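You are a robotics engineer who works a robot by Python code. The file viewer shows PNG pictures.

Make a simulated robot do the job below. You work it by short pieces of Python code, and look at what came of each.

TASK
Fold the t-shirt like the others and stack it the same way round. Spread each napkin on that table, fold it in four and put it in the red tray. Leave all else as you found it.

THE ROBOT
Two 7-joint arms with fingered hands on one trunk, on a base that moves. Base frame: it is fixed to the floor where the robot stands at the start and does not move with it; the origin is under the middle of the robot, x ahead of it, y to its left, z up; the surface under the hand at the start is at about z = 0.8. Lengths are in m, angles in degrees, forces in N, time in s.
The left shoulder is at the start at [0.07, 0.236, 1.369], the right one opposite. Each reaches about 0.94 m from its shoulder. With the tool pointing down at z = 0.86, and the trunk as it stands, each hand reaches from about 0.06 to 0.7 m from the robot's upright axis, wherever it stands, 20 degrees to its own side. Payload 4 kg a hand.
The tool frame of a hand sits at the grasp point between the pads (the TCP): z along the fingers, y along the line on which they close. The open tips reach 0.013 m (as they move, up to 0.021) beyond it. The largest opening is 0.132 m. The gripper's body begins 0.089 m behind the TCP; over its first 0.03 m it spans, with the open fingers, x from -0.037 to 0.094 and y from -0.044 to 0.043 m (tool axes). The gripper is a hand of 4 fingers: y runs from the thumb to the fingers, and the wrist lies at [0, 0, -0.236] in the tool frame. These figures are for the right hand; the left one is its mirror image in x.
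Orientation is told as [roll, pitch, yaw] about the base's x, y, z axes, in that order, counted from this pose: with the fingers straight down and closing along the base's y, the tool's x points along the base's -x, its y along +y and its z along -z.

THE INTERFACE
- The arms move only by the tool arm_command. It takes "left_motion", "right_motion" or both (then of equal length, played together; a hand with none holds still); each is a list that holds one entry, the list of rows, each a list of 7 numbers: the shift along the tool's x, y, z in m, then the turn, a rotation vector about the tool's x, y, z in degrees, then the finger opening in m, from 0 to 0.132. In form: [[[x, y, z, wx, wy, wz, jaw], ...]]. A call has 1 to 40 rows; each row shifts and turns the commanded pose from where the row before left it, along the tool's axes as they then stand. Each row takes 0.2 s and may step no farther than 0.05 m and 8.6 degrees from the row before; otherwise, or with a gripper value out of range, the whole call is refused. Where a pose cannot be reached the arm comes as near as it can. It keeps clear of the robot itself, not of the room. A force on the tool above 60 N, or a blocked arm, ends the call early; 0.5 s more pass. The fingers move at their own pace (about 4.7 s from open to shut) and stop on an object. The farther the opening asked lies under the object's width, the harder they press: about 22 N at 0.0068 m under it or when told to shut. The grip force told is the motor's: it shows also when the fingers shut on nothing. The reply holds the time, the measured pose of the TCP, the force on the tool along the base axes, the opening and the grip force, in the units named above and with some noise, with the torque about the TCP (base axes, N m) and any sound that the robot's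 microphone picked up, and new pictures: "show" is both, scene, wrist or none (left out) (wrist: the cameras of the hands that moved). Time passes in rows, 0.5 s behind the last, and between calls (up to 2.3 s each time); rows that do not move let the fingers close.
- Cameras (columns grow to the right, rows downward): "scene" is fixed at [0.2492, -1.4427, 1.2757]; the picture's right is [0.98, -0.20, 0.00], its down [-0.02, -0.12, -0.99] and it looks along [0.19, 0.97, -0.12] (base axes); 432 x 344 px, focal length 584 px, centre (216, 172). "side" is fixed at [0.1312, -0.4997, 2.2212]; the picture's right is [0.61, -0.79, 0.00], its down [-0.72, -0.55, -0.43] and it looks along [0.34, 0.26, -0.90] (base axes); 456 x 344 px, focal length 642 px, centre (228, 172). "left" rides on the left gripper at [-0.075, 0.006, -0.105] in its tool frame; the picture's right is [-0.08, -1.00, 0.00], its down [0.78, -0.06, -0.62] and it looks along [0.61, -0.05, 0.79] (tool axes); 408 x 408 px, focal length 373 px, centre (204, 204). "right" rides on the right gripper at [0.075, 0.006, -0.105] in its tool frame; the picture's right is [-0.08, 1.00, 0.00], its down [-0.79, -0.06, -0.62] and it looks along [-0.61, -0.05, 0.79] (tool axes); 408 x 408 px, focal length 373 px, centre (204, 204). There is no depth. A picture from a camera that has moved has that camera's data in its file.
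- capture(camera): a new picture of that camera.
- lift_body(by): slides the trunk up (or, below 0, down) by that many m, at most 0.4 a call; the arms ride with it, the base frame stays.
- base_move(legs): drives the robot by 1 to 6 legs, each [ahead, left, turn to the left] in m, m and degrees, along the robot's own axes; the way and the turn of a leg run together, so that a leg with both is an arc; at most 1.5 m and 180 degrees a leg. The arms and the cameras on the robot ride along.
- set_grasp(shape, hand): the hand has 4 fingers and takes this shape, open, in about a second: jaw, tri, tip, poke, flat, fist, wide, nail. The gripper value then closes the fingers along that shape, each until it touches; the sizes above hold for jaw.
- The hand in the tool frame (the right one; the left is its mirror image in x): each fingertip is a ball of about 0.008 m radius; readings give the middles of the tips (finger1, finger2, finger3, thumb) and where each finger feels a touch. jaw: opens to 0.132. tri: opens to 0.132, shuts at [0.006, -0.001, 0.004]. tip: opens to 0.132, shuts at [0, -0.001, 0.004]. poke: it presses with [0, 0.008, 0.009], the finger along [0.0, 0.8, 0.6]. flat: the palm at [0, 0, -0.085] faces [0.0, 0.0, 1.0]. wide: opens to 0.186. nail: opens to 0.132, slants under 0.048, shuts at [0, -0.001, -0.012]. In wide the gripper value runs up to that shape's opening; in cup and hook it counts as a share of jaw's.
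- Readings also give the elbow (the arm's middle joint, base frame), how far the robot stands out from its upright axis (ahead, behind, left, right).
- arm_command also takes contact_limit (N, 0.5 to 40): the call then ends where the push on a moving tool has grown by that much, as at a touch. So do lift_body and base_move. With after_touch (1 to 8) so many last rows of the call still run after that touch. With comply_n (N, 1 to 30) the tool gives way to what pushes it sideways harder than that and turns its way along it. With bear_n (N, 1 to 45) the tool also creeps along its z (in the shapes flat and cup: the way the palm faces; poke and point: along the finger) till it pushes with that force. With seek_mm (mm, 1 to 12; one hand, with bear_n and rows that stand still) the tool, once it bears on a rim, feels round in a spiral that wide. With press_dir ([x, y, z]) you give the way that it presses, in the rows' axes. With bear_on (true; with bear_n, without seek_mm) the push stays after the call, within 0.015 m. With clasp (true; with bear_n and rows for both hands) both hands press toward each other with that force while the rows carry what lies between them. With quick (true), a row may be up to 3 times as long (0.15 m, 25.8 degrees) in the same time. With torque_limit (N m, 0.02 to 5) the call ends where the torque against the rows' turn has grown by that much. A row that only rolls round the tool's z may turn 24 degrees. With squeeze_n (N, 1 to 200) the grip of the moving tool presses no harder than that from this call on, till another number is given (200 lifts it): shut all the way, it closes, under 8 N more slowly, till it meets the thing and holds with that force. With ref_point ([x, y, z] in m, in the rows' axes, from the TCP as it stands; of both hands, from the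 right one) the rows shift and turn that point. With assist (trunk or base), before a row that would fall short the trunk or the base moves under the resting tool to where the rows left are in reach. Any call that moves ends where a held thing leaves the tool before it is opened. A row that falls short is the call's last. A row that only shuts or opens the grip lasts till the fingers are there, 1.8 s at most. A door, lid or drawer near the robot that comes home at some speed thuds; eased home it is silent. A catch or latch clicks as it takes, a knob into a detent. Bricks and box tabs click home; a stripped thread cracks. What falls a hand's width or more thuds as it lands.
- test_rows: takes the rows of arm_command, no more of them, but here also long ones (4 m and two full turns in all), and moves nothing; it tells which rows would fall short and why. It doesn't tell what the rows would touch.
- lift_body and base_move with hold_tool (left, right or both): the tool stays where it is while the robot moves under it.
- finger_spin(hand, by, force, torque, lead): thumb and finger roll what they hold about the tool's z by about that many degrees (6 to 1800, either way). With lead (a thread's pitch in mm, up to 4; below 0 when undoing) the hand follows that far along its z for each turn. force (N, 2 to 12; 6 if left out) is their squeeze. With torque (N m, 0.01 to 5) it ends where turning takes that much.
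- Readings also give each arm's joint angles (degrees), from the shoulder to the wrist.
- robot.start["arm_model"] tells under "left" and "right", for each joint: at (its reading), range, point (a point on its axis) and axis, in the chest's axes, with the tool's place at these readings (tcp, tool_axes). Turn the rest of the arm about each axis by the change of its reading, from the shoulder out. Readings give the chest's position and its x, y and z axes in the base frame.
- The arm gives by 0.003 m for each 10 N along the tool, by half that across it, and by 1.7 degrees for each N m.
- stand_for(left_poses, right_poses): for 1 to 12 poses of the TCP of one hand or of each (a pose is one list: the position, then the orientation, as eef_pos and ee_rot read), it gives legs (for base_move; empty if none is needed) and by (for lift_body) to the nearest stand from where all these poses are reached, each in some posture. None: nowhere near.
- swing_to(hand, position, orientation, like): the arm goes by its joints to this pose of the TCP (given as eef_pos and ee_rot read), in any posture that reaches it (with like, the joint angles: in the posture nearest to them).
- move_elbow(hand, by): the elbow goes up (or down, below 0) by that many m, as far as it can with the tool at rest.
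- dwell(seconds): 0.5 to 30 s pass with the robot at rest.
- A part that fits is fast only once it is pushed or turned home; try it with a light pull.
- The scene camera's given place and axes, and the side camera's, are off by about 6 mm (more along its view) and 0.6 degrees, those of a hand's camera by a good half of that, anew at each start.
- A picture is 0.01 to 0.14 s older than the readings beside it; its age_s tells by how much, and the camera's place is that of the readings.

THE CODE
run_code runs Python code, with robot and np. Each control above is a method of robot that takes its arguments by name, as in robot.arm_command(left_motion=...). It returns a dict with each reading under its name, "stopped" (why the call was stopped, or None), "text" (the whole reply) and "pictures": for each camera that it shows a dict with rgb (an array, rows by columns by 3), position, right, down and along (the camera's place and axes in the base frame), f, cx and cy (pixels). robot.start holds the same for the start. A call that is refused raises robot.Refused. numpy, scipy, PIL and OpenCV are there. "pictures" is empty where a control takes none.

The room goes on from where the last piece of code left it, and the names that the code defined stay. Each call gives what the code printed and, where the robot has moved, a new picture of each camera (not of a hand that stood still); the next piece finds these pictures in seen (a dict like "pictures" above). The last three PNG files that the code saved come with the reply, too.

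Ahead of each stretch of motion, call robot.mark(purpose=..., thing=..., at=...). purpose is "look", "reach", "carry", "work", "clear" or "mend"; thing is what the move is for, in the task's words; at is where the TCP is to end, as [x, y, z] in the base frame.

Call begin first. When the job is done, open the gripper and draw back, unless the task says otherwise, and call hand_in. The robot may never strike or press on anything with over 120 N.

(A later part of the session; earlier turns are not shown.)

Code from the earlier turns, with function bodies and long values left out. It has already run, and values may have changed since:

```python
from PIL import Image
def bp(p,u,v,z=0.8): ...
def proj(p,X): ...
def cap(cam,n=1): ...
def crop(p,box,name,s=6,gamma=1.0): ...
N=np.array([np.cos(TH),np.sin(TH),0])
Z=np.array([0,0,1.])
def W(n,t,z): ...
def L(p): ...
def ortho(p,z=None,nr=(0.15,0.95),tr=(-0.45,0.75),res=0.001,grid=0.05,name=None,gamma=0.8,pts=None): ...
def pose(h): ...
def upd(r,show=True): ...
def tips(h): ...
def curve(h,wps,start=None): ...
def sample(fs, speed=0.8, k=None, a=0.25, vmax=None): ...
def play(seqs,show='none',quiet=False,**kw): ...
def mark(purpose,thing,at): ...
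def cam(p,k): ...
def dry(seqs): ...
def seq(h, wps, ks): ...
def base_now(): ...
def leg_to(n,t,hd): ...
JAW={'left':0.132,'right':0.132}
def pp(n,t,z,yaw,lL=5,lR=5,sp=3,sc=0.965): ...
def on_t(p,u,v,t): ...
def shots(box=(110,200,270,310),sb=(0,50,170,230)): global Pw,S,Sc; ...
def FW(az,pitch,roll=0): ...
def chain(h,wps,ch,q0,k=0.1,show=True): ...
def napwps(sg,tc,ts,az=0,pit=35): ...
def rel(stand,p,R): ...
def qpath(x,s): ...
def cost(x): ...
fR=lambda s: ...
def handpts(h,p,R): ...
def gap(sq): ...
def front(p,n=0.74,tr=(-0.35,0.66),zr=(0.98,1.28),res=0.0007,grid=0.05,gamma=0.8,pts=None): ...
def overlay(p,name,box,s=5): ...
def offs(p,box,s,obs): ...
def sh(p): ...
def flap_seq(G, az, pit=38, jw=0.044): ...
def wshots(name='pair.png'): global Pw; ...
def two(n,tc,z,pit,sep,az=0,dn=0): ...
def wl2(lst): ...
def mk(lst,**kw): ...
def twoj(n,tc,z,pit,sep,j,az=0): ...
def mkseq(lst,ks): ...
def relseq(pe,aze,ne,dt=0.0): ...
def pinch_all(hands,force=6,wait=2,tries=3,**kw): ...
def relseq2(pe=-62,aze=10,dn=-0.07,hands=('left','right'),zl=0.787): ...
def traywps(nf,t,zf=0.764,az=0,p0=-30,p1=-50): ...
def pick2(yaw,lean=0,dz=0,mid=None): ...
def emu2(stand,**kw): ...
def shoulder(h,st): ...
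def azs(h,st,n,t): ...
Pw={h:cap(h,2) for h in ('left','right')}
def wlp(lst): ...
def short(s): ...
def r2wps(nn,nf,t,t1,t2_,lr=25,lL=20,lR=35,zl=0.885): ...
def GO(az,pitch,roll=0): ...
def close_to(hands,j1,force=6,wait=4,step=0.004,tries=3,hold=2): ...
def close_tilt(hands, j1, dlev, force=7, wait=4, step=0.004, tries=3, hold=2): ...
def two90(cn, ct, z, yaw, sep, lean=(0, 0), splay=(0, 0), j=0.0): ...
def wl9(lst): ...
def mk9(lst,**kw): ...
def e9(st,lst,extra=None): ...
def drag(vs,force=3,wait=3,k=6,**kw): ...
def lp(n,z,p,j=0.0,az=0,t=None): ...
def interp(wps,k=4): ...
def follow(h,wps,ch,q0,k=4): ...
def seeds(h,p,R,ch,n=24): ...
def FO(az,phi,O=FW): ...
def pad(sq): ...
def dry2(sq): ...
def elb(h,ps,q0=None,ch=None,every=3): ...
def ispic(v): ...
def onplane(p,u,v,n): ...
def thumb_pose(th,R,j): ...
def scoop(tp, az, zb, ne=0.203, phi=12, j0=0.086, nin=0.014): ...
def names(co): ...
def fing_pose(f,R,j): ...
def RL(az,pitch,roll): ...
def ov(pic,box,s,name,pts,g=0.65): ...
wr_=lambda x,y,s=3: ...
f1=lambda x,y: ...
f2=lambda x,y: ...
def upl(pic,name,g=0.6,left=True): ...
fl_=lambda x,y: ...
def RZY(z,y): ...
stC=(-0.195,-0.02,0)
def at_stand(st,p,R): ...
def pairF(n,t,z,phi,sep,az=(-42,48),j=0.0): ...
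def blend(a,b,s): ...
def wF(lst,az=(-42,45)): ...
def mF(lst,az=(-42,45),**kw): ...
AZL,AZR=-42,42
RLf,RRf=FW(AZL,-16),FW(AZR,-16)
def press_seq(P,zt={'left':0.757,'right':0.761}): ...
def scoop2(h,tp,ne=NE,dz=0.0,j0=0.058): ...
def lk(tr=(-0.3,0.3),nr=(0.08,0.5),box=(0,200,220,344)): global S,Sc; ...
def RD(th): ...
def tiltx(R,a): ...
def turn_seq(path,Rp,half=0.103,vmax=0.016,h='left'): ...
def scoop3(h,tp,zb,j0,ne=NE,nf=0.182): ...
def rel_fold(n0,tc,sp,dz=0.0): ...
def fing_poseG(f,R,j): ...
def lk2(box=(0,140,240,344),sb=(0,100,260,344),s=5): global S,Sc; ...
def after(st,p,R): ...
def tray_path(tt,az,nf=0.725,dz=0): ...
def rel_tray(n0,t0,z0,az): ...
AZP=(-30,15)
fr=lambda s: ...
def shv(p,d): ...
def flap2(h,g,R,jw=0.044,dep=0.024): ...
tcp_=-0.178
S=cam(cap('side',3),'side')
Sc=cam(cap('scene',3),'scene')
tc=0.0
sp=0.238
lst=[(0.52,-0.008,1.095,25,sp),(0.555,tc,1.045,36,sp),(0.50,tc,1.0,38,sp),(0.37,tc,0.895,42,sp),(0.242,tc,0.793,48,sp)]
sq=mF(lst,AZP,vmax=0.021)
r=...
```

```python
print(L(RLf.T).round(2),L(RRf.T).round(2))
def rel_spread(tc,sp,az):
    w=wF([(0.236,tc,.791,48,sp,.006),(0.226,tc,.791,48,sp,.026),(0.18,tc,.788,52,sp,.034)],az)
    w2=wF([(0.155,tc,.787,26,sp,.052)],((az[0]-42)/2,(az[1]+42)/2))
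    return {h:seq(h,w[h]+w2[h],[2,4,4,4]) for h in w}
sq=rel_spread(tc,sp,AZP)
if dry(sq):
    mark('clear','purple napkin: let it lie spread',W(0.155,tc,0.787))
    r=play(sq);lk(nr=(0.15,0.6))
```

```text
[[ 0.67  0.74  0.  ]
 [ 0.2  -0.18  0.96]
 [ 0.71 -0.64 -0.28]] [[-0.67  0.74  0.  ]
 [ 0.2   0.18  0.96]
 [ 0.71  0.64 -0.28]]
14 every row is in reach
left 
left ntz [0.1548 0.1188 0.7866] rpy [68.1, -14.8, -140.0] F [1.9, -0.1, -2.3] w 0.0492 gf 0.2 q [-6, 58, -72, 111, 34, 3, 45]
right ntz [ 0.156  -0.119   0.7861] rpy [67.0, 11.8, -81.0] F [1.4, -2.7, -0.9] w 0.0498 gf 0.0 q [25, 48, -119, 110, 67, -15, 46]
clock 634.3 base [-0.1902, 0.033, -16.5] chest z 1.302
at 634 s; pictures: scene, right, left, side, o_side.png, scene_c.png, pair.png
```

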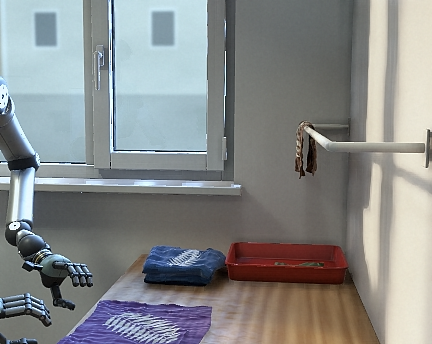

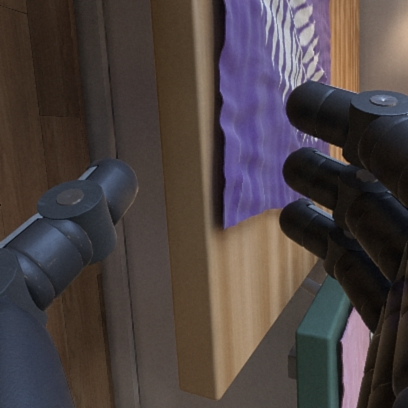

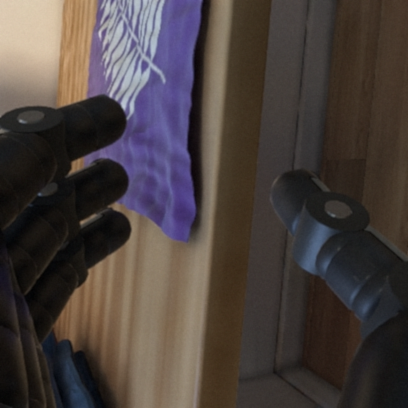

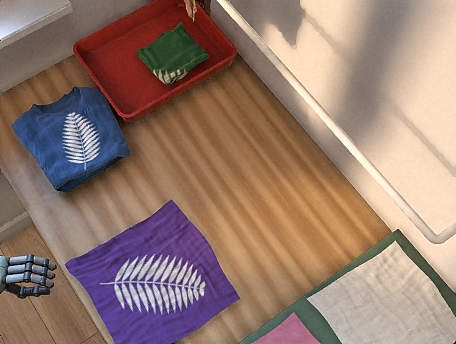

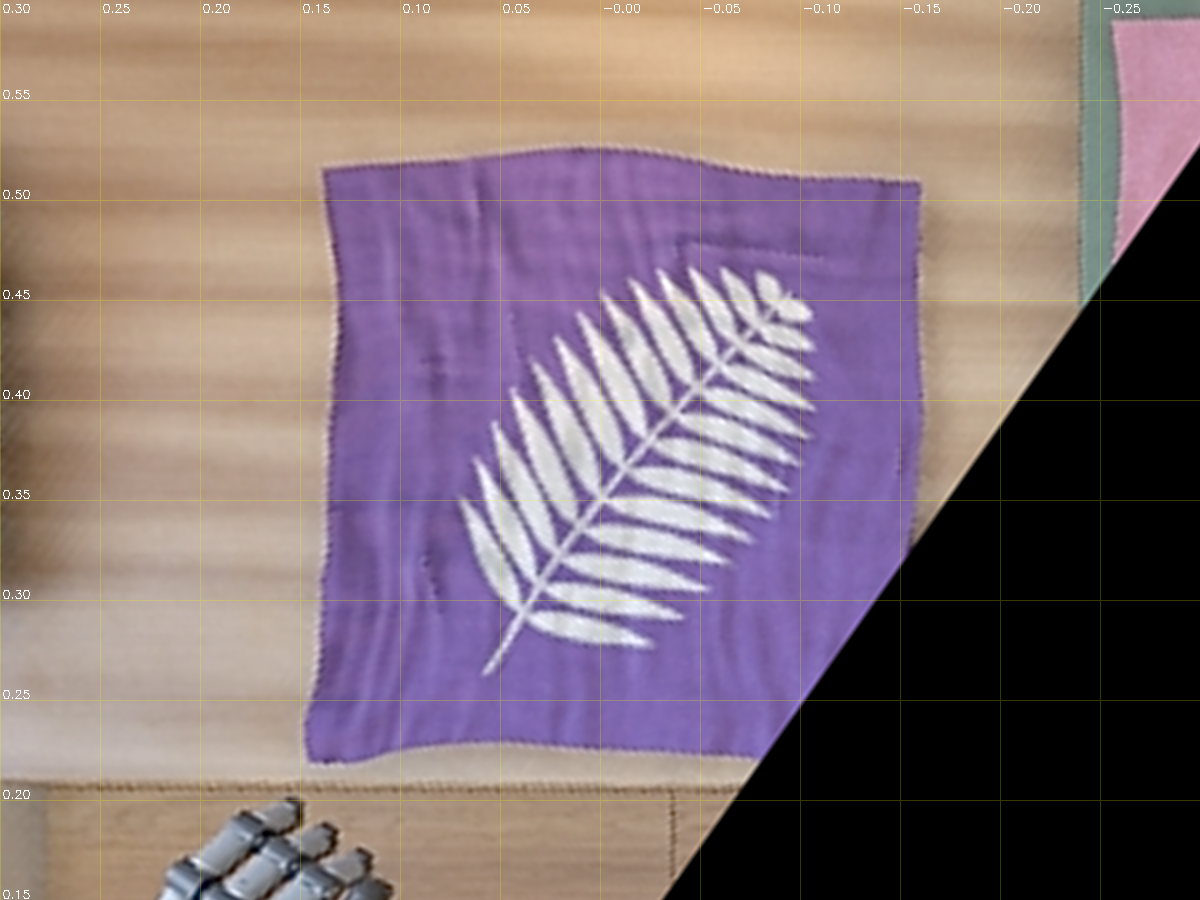

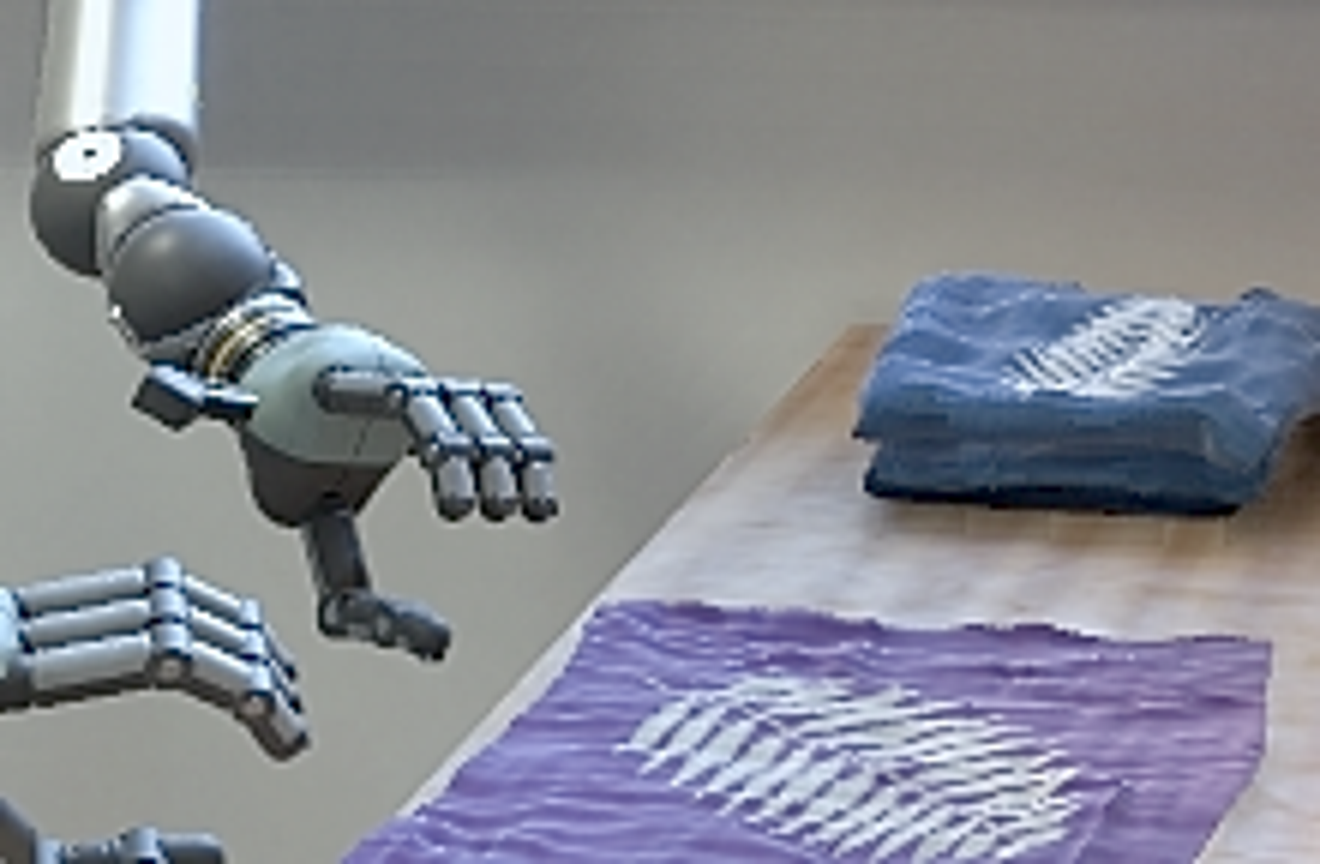

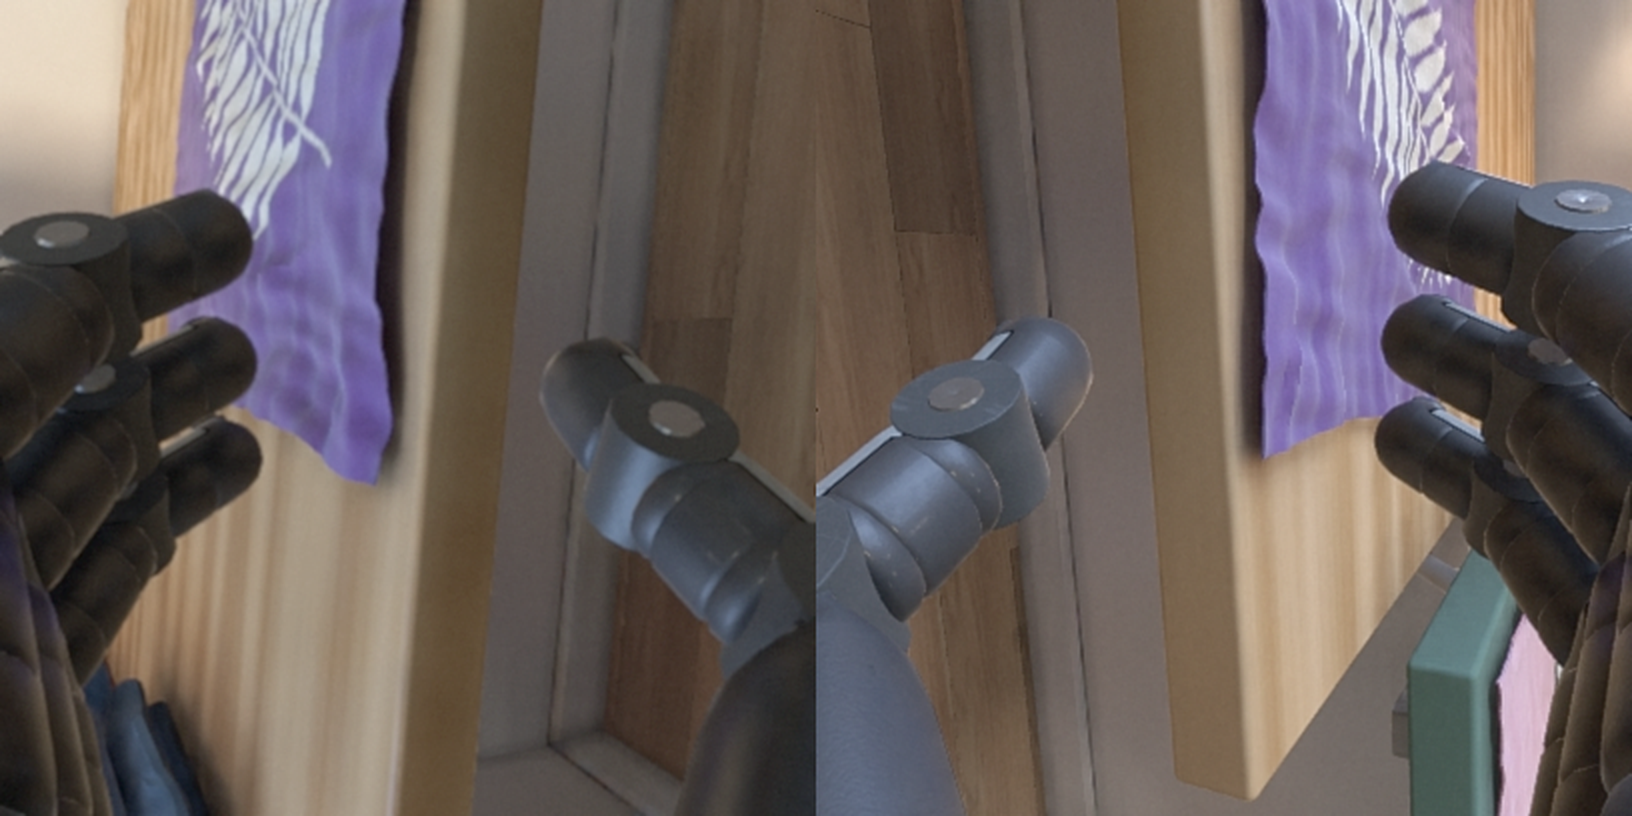

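```python
a=ortho(Pw['right'],z=0.759,tr=(-0.28,0.0),nr=(0.15,0.35),res=0.0004,gamma=0.7,grid=0.025)
b=ortho(Pw['left'],z=0.756,tr=(0.0,0.28),nr=(0.15,0.35),res=0.0004,gamma=0.7,grid=0.025)
Image.fromarray(np.hstack([b,a])).save('o2.png')
overlay(S,'side.png',(0,230,90,320),10)
X=[L(bp(S,*proj(S,p),L(p)[2])) for p in tips('left')];print(L(tips('left')).round(3))
```

```text
[[0.162 0.096 0.82 ]
 [0.173 0.116 0.814]
 [0.187 0.133 0.809]
 [0.142 0.117 0.754]]
at 634 s; pictures: o2.png, side.png
```

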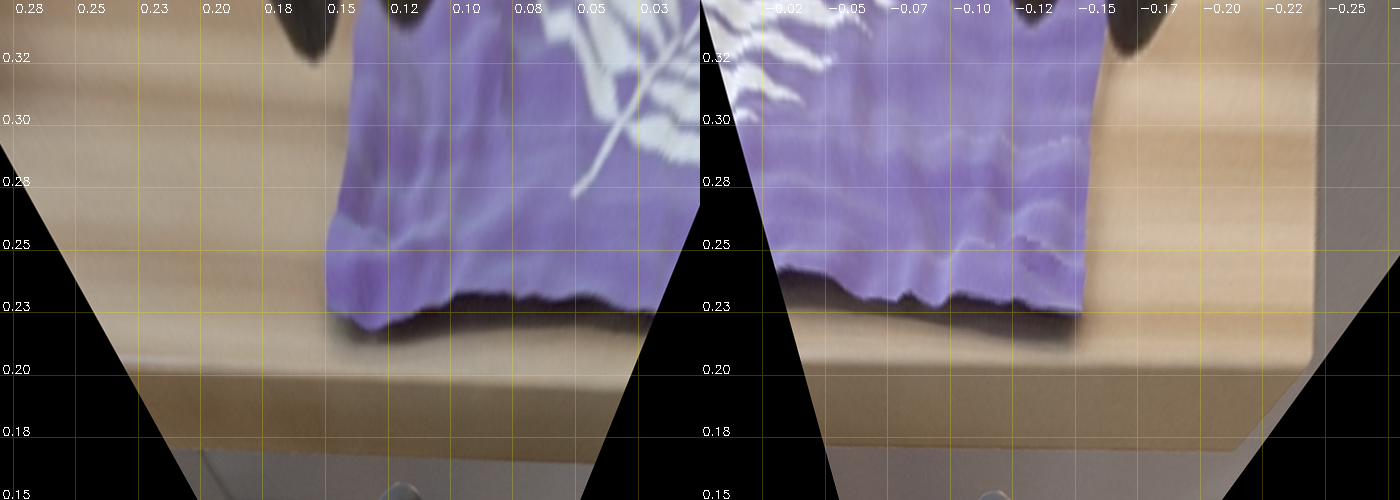

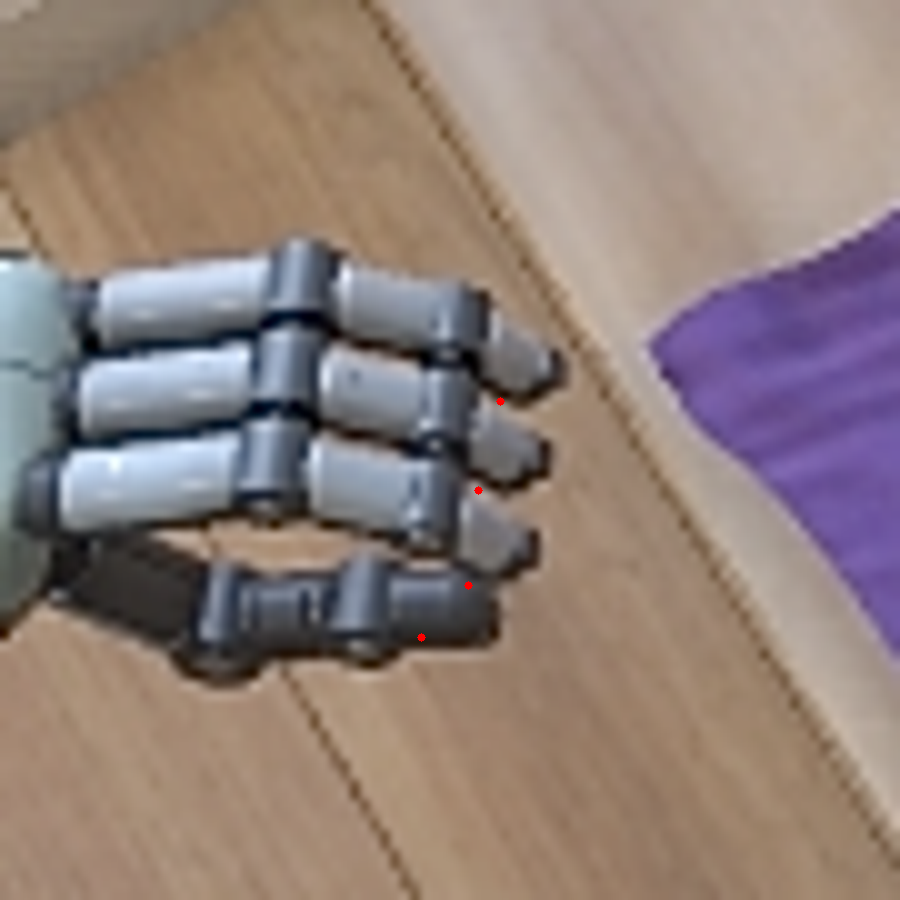

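```python
def thumb_press(P,zt={'left':0.756,'right':0.759}):
    w={}
    for h,(n,t) in P.items():
        a=AZL if h=='left' else AZR
        w[h]=[thumb_pose(W(0.175,t,zt[h]+0.032),FO(a,40),0.052),thumb_pose(W(n-0.012,t,zt[h]+0.036),FO(a,56),0.052),thumb_pose(W(n,t,zt[h]+0.016),FO(a,60),0.052)]
    return sample({h:curve(h,w[h])[0] for h in w},vmax=0.025)
sq=thumb_press({'left':(0.267,0.113),'right':(0.267,-0.118)})
if dry(sq):
    mark('reach','purple napkin: press near its edge',sq['left'][-1][0])
    r=play(sq,quiet=True)
    mark('work','purple napkin: slide its edge over the table edge',pose('left')[0]-0.056*N)
    r=drag({'left':-0.056*N,'right':-0.056*N},force=2.5,wait=4,k=7)
    for h in('left','right'):print(L(tips(h)).round(3))
    lk(nr=(0.15,0.6))
```

```text
13 every row is in reach
left 
left ntz [0.2437 0.1148 0.7882] rpy [38.5, -35.6, -132.2] F [4.8, 0.2, 4.2] w 0.0505 gf 0.1 q [20, 60, -65, 109, -17, -4, 90]
right ntz [ 0.2414 -0.125   0.7968] rpy [37.8, 35.3, -83.2] F [1.6, -1.2, -0.7] w 0.0505 gf 0.1 q [57, 59, -114, 112, 4, -9, 103]
clock 640.0 base [-0.1902, 0.033, -16.5] chest z 1.301
[[0.266 0.093 0.815]
 [0.275 0.111 0.801]
 [0.284 0.127 0.788]
 [0.216 0.114 0.768]]
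[[ 0.265 -0.104  0.822]
 [ 0.273 -0.122  0.811]
 [ 0.28  -0.138  0.796]
 [ 0.213 -0.122  0.777]]
at 640 s; pictures: scene, right, left, side, o_side.png, scene_c.png, pair.png
```

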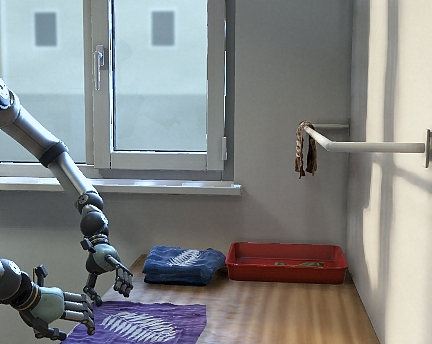

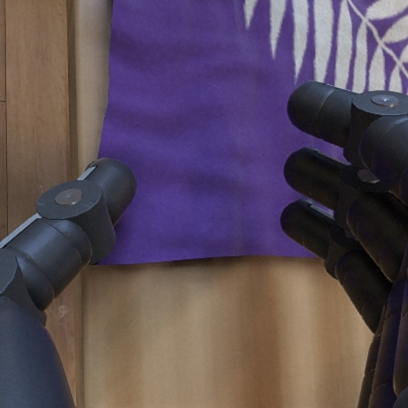

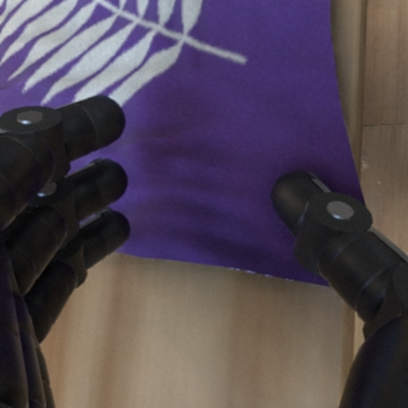

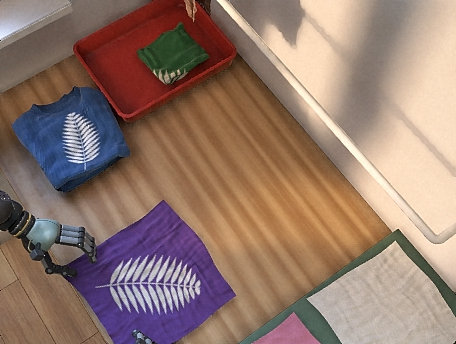

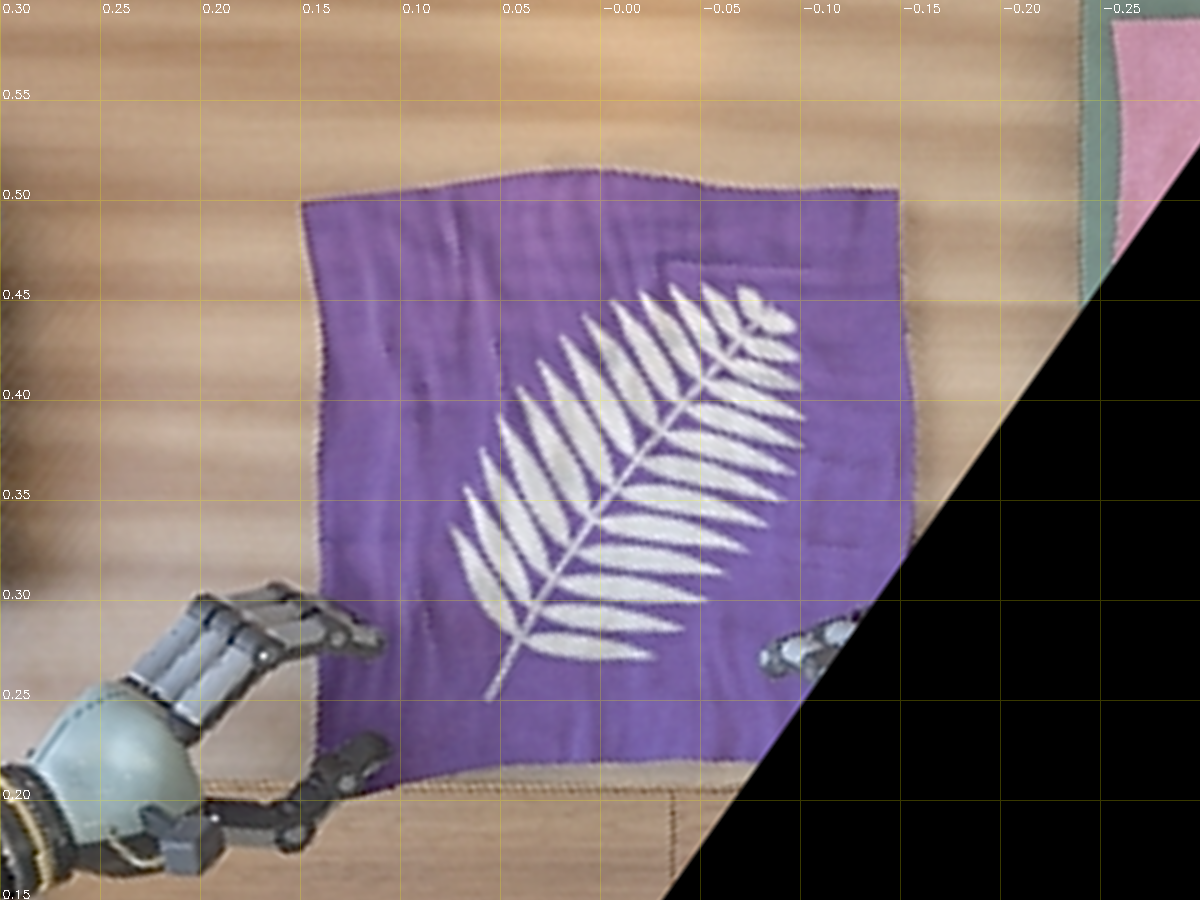

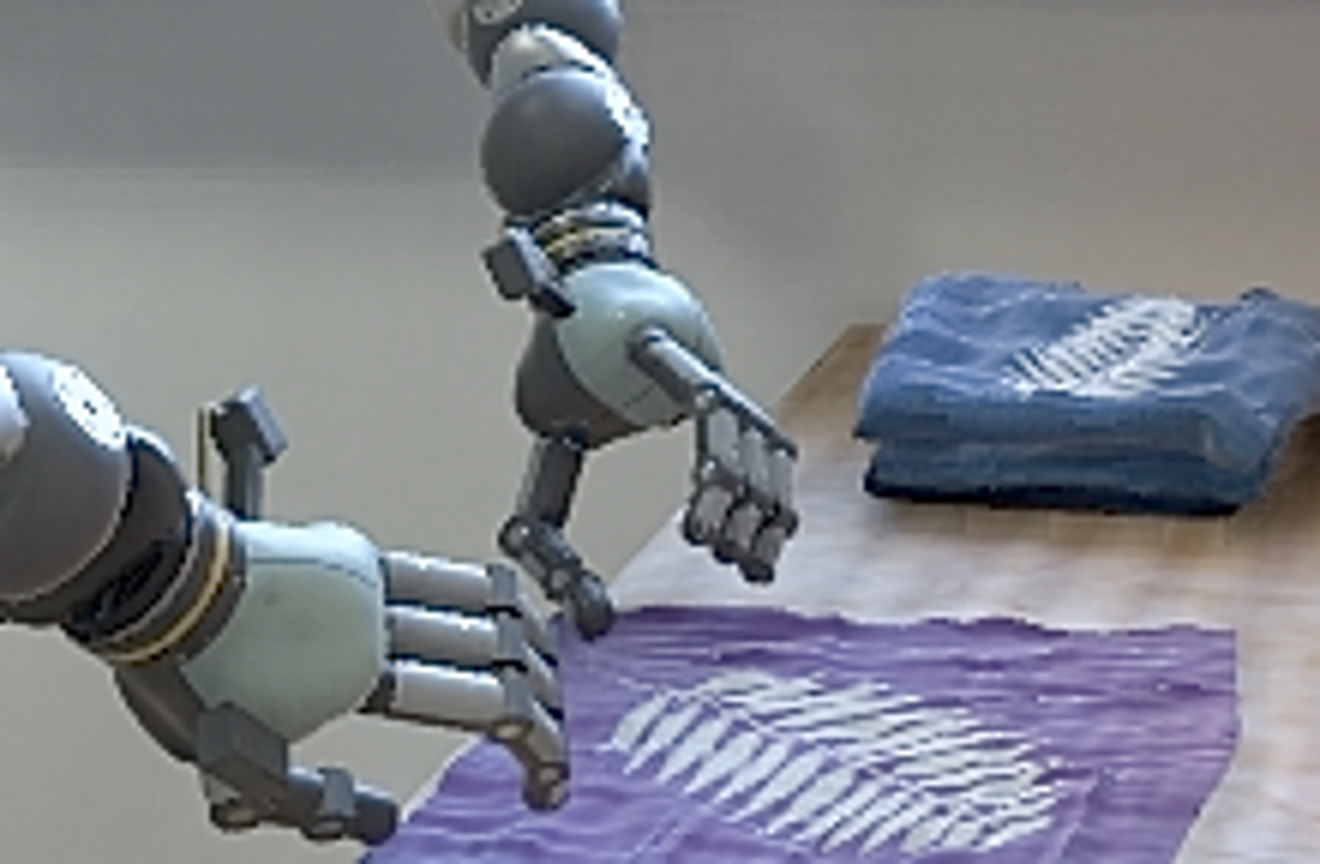

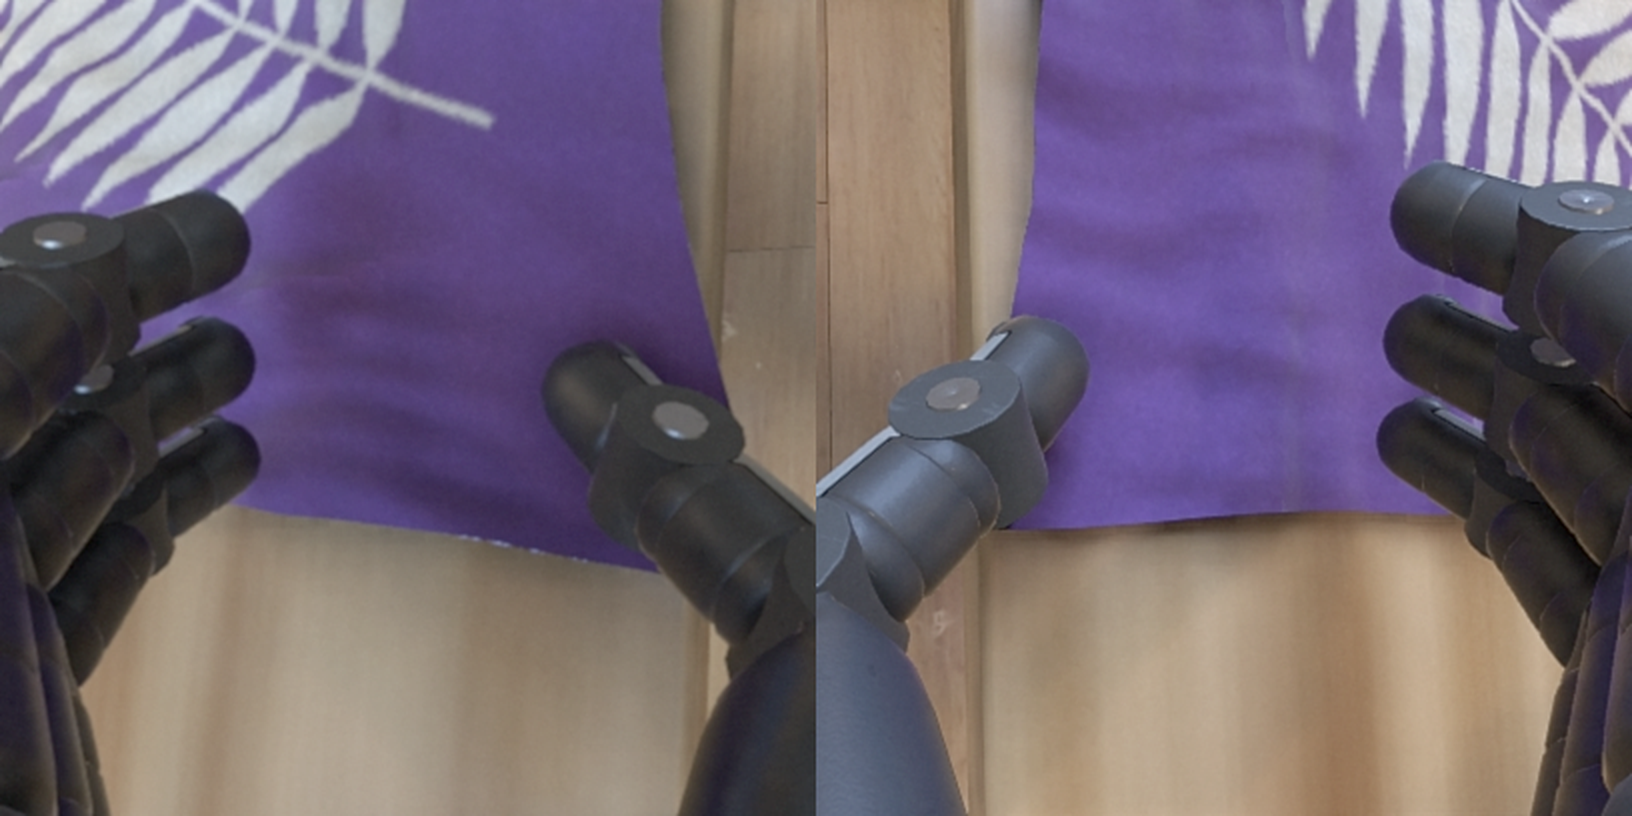

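```python
w={}
for h,(n,t,z) in {'left':(0.246,0.11,0.7705),'right':(0.263,-0.118,0.7735)}.items():
    a=AZL if h=='left' else AZR;n0,t0,z0=L(tips(h)[3])
    w[h]=[thumb_pose(W(n0,t0,z+0.010),FO(a,60),0.052),thumb_pose(W(n-0.006,t,z+0.012),FO(a,60),0.052),thumb_pose(W(n,t,z),FO(a,60),0.052)]
sq={h:seq(h,w[h],[2,3,3]) for h in w}
mark('mend','purple napkin: press near its edge',sq['left'][-1][0])
r=play(sq);F0={h:np.array(r[h+'_force']) for h in w}
def bear(hs,force=4,n=6):
    R=pose(hs[0])[1]
    r=robot.arm_command(**{h+'_motion':[[[0,0,0,0,0,0,JAW[h]]]*n] for h in hs},bear_n=force,press_dir=[float(v) for v in R.T@(-Z)]);return upd(r)
print([ (pose(h)[1].T@(-Z)).round(2) for h in w])
```

```text
left ntz [0.272  0.1125 0.7889] rpy [37.5, -35.6, -131.1] F [1.3, 0.6, 0.7] w 0.0505 gf 0.0 q [23, 58, -64, 105, -21, -4, 92]
right ntz [ 0.2927 -0.1205  0.7936] rpy [37.7, 35.5, -83.2] F [1.6, -1.0, -0.1] w 0.0505 gf 0.1 q [60, 55, -112, 105, 0, -5, 107]
clock 642.1 base [-0.1903, 0.033, -16.5] chest z 1.3023
[array([ 0.58, -0.49,  0.65]), array([-0.58, -0.5 ,  0.64])]
at 642 s; pictures: scene, right, left, side
```

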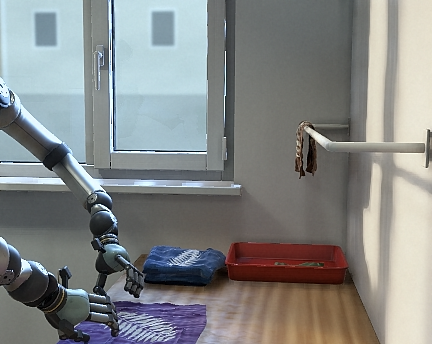

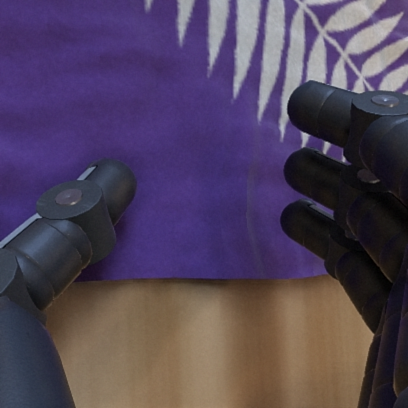

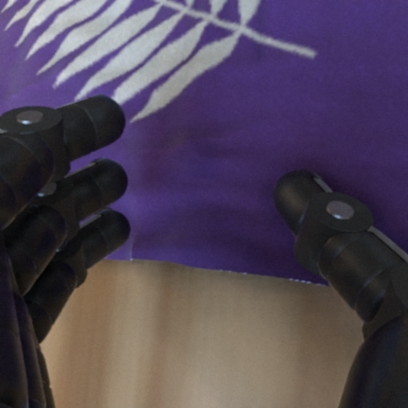

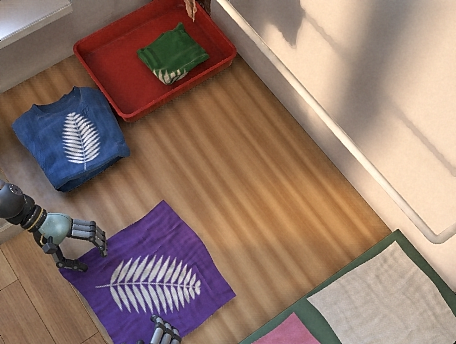

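```python
def shift(vs,k=3,**kw):
    mo={}
    for h,v in vs.items():
        d=pose(h)[1].T@np.asarray(v,float)/k;mo[h+'_motion']=[[[float(d[0]),float(d[1]),float(d[2]),0,0,0,JAW[h]]]*k]
    return upd(robot.arm_command(**mo,**kw))
r=shift({'left':-0.001*Z,'right':-0.004*Z},k=2)
print(L(tips('left'))[3],L(tips('right'))[3])
```

```text
left ntz [0.2721 0.1124 0.7884] rpy [37.5, -35.7, -131.2] F [0.7, 0.4, 1.9] w 0.0505 gf 0.0 q [23, 57, -64, 105, -21, -4, 92]
right ntz [ 0.2922 -0.1202  0.7922] rpy [37.4, 35.7, -83.3] F [-0.4, -0.4, 5.5] w 0.0498 gf 0.0 q [60, 54, -112, 104, 0, -5, 108]
clock 642.9 base [-0.1903, 0.0331, -16.5] chest z 1.3025
[0.2435 0.1091 0.7686] [ 0.2638 -0.1179  0.7735]
at 643 s; pictures: scene, side
```

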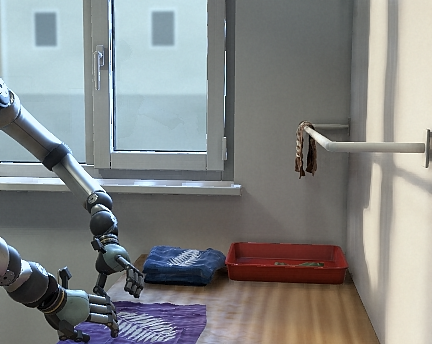

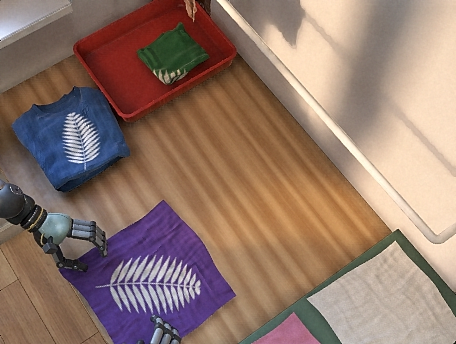

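```python
mark('work','purple napkin: slide its edge over the table edge',pose('left')[0]-0.036*N)
r=shift({'left':-0.036*N-0.0005*Z,'right':-0.055*N},k=7)
print(L(tips('left'))[3],L(tips('right'))[3]);lk(nr=(0.15,0.6))
```

```text
left ntz [0.2384 0.1128 0.7887] rpy [37.7, -35.6, -131.2] F [4.1, 0.8, 3.1] w 0.0508 gf 0.0 q [19, 60, -64, 110, -17, -6, 90]
right ntz [ 0.2413 -0.1202  0.7929] rpy [37.9, 35.5, -83.2] F [3.4, -1.6, 5.1] w 0.0508 gf 0.1 q [55, 58, -113, 112, 4, -9, 102]
clock 644.8 base [-0.1903, 0.0331, -16.5] chest z 1.3024
[0.2098 0.1095 0.7688] [ 0.2126 -0.1173  0.7728]
at 645 s; pictures: scene, right, left, side, o_side.png, scene_c.png, pair.png
```

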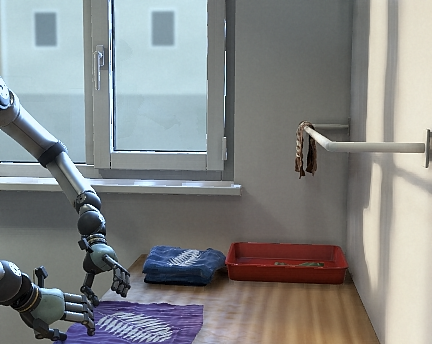

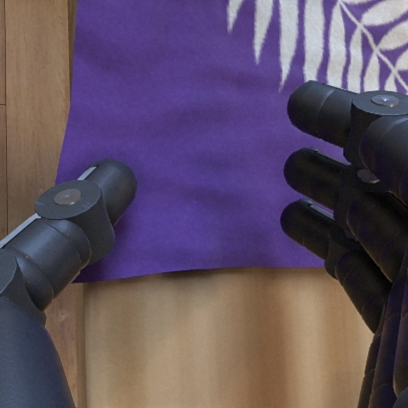

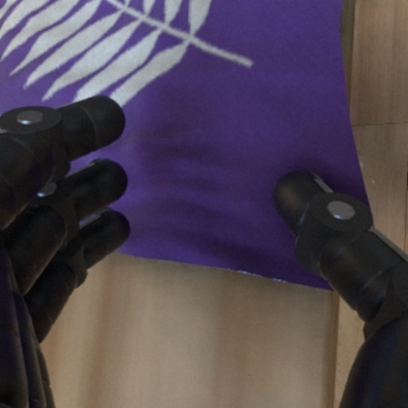

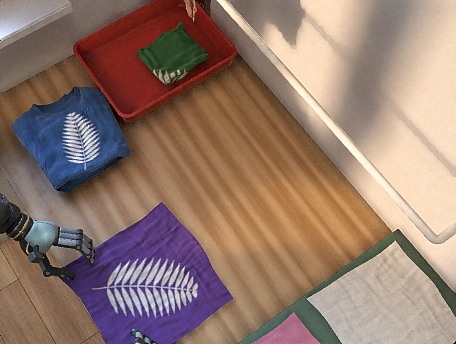

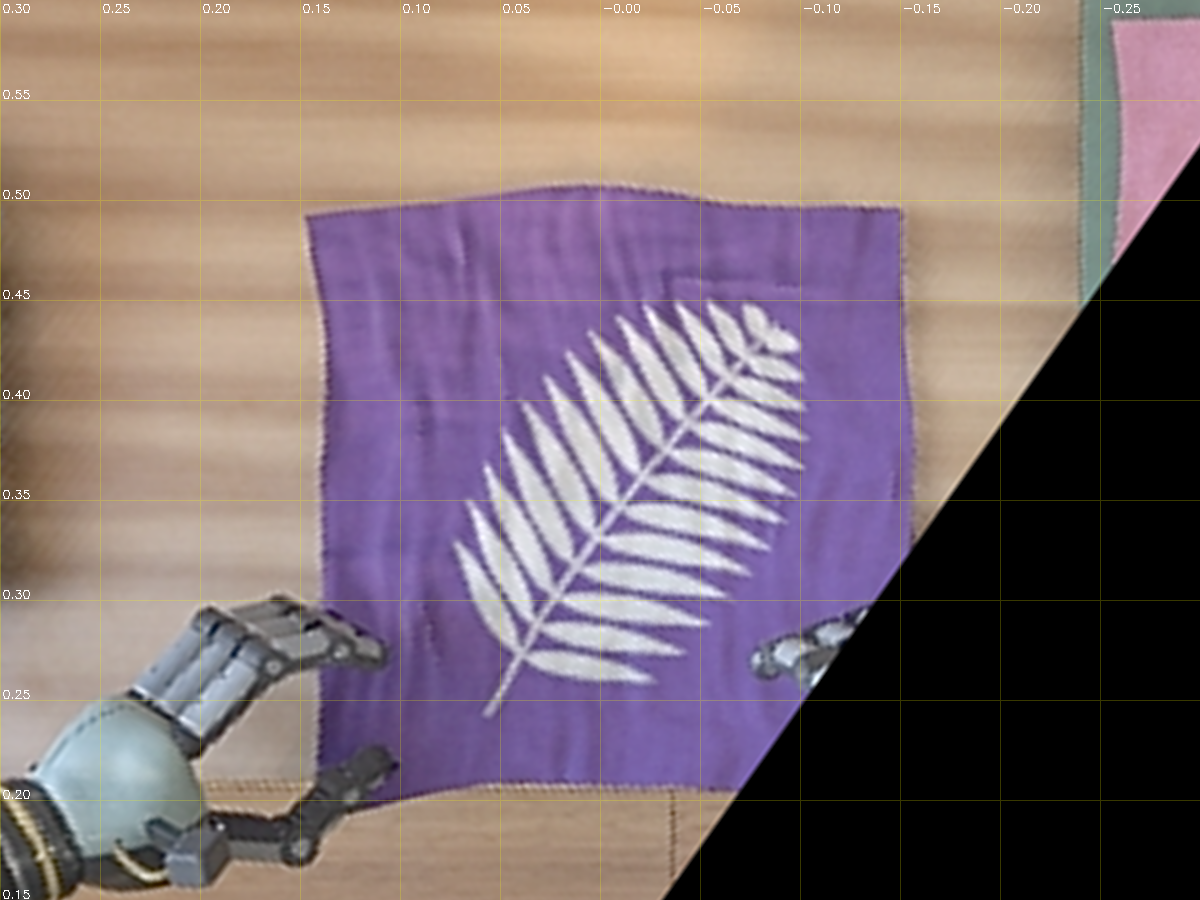

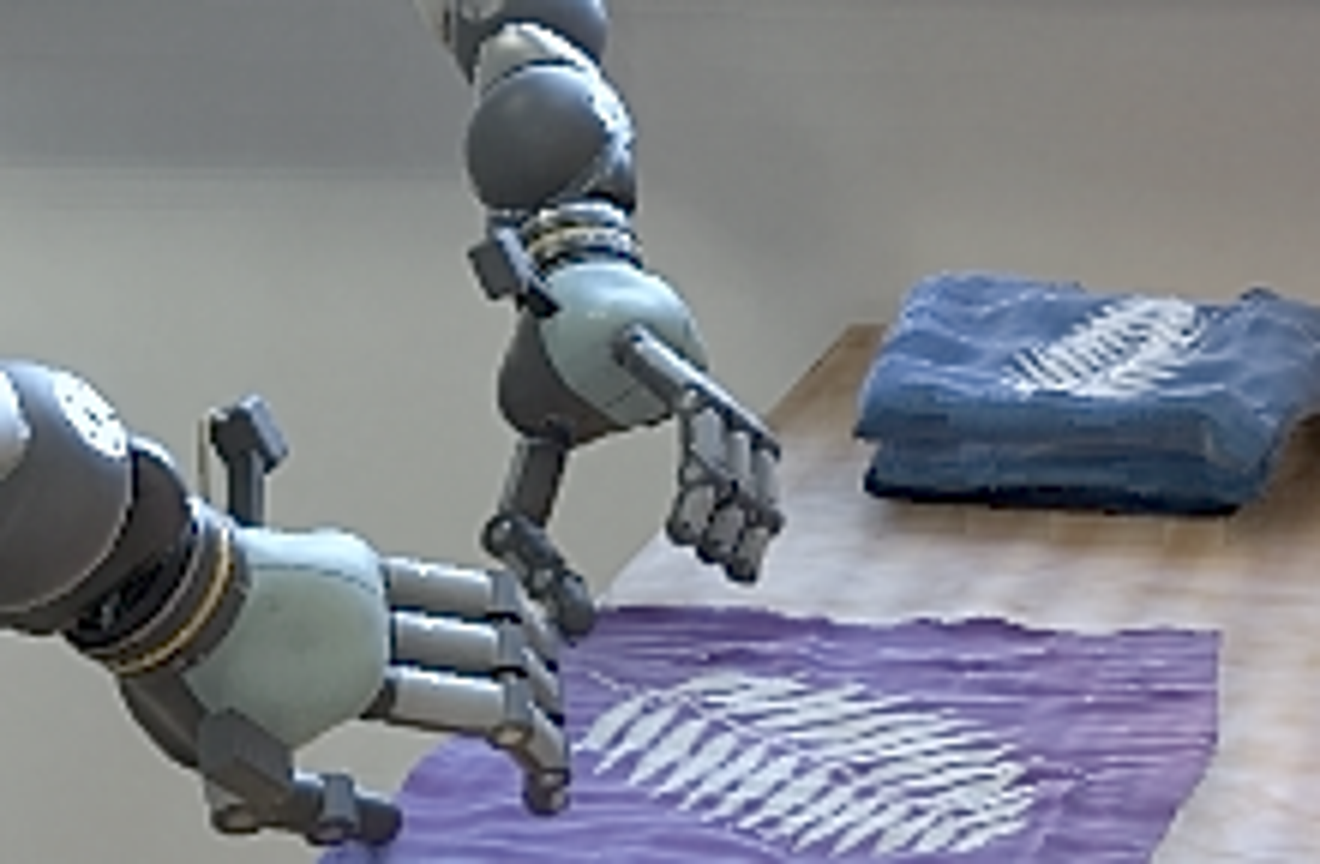

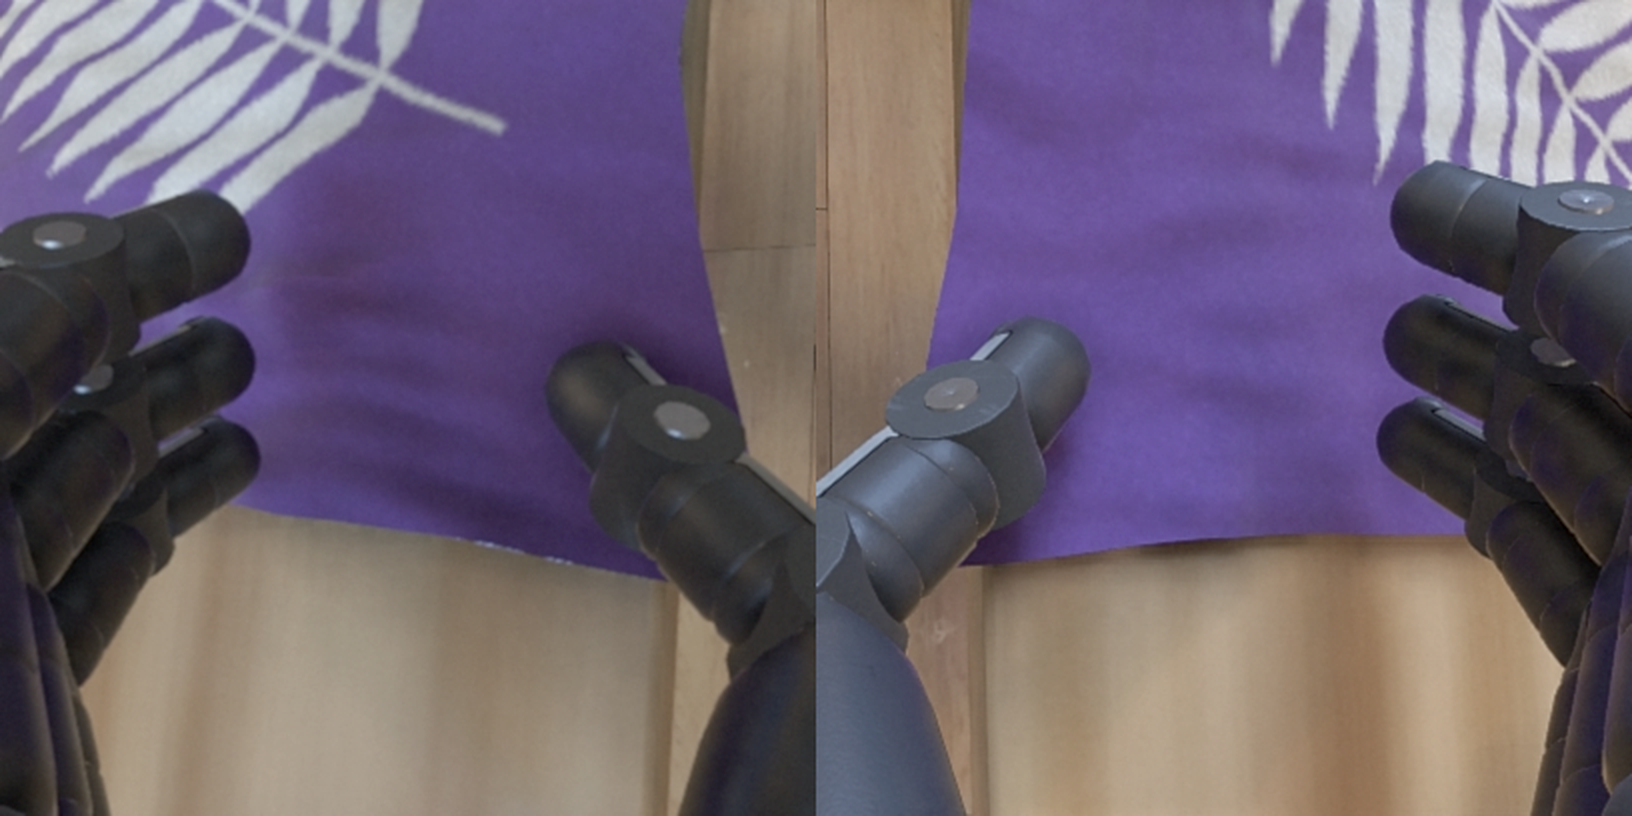

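```python
RP={'left':FW(-34,-12),'right':FW(34,-12)}
def fpress(P,pre={},zt={'left':0.757,'right':0.7605}):
    w={}
    for h,(n,t) in P.items():
        R=RP[h]
        w[h]=pre.get(h,[])+[fing_pose(W(0.175,t,zt[h]+0.042),R,0.066),fing_pose(W(n-0.004,t,zt[h]+0.030),R,0.062),fing_pose(W(n,t,zt[h]+0.013),R,0.054)]
    return sample({h:curve(h,w[h])[0] for h in w},vmax=0.025)
pre={}
for h in RP:
    n0,t0,z0=L(tips(h)[3]);a=AZL if h=='left' else AZR
    pre[h]=[thumb_pose(W(n0-0.006,t0,z0+0.014),FO(a,56),0.054),thumb_pose(W(0.155,t0,0.765),FO(a*0.9,32),0.062)]
sq=fpress({'left':(0.240,0.108),'right':(0.246,-0.115)},pre)
for p,R,j in sq['right']:print(L(p+R@np.array([0,-j/2-0.01,0.004])).round(3),L(p+R@np.array([0,j/2+0.008,0.005])).round(3),L(p+R@np.array([-0.037,0,-0.089])).round(3))
ok=dry(sq)
```

```text
[ 0.211 -0.117  0.774] [ 0.272 -0.117  0.809] [ 0.219 -0.207  0.831]
[ 0.21  -0.117  0.781] [ 0.27  -0.117  0.817] [ 0.217 -0.207  0.837]
[ 0.207 -0.117  0.787] [ 0.267 -0.117  0.826] [ 0.213 -0.207  0.844]
[ 0.202 -0.117  0.785] [ 0.261 -0.117  0.828] [ 0.206 -0.207  0.844]
[ 0.195 -0.117  0.783] [ 0.253 -0.116  0.829] [ 0.195 -0.206  0.842]
[ 0.186 -0.117  0.78 ] [ 0.242 -0.116  0.83 ] [ 0.182 -0.205  0.84 ]
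[ 0.177 -0.116  0.777] [ 0.23  -0.116  0.831] [ 0.169 -0.205  0.838]
[ 0.168 -0.116  0.774] [ 0.219 -0.116  0.832] [ 0.157 -0.204  0.835]
[ 0.161 -0.116  0.771] [ 0.209 -0.116  0.832] [ 0.146 -0.204  0.832]
[ 0.156 -0.117  0.767] [ 0.201 -0.116  0.832] [ 0.137 -0.203  0.829]
[ 0.155 -0.118  0.764] [ 0.196 -0.117  0.832] [ 0.132 -0.204  0.826]
[ 0.154 -0.119  0.758] [ 0.193 -0.117  0.83 ] [ 0.128 -0.203  0.821]
[ 0.154 -0.12   0.752] [ 0.189 -0.117  0.825] [ 0.124 -0.203  0.815]
[ 0.155 -0.122  0.744] [ 0.185 -0.117  0.82 ] [ 0.121 -0.203  0.807]
[ 0.155 -0.123  0.737] [ 0.182 -0.116  0.815] [ 0.118 -0.203  0.8  ]
[ 0.157 -0.124  0.73 ] [ 0.179 -0.116  0.809] [ 0.115 -0.203  0.792]
[ 0.158 -0.125  0.724] [ 0.176 -0.115  0.805] [ 0.113 -0.202  0.785]
[ 0.162 -0.125  0.72 ] [ 0.177 -0.115  0.801] [ 0.114 -0.202  0.781]
[ 0.18  -0.125  0.718] [ 0.195 -0.115  0.798] [ 0.132 -0.202  0.779]
[ 0.204 -0.125  0.717] [ 0.219 -0.115  0.796] [ 0.157 -0.202  0.777]
[ 0.222 -0.125  0.714] [ 0.237 -0.115  0.793] [ 0.174 -0.202  0.774]
[ 0.229 -0.125  0.711] [ 0.243 -0.115  0.787] [ 0.181 -0.201  0.77 ]
[ 0.232 -0.124  0.705] [ 0.246 -0.115  0.777] [ 0.184 -0.201  0.762]
[ 0.233 -0.124  0.703] [ 0.246 -0.115  0.773] [ 0.184 -0.201  0.759]
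24 every row is in reach
left
at 645 s; pictures: scene, side
```

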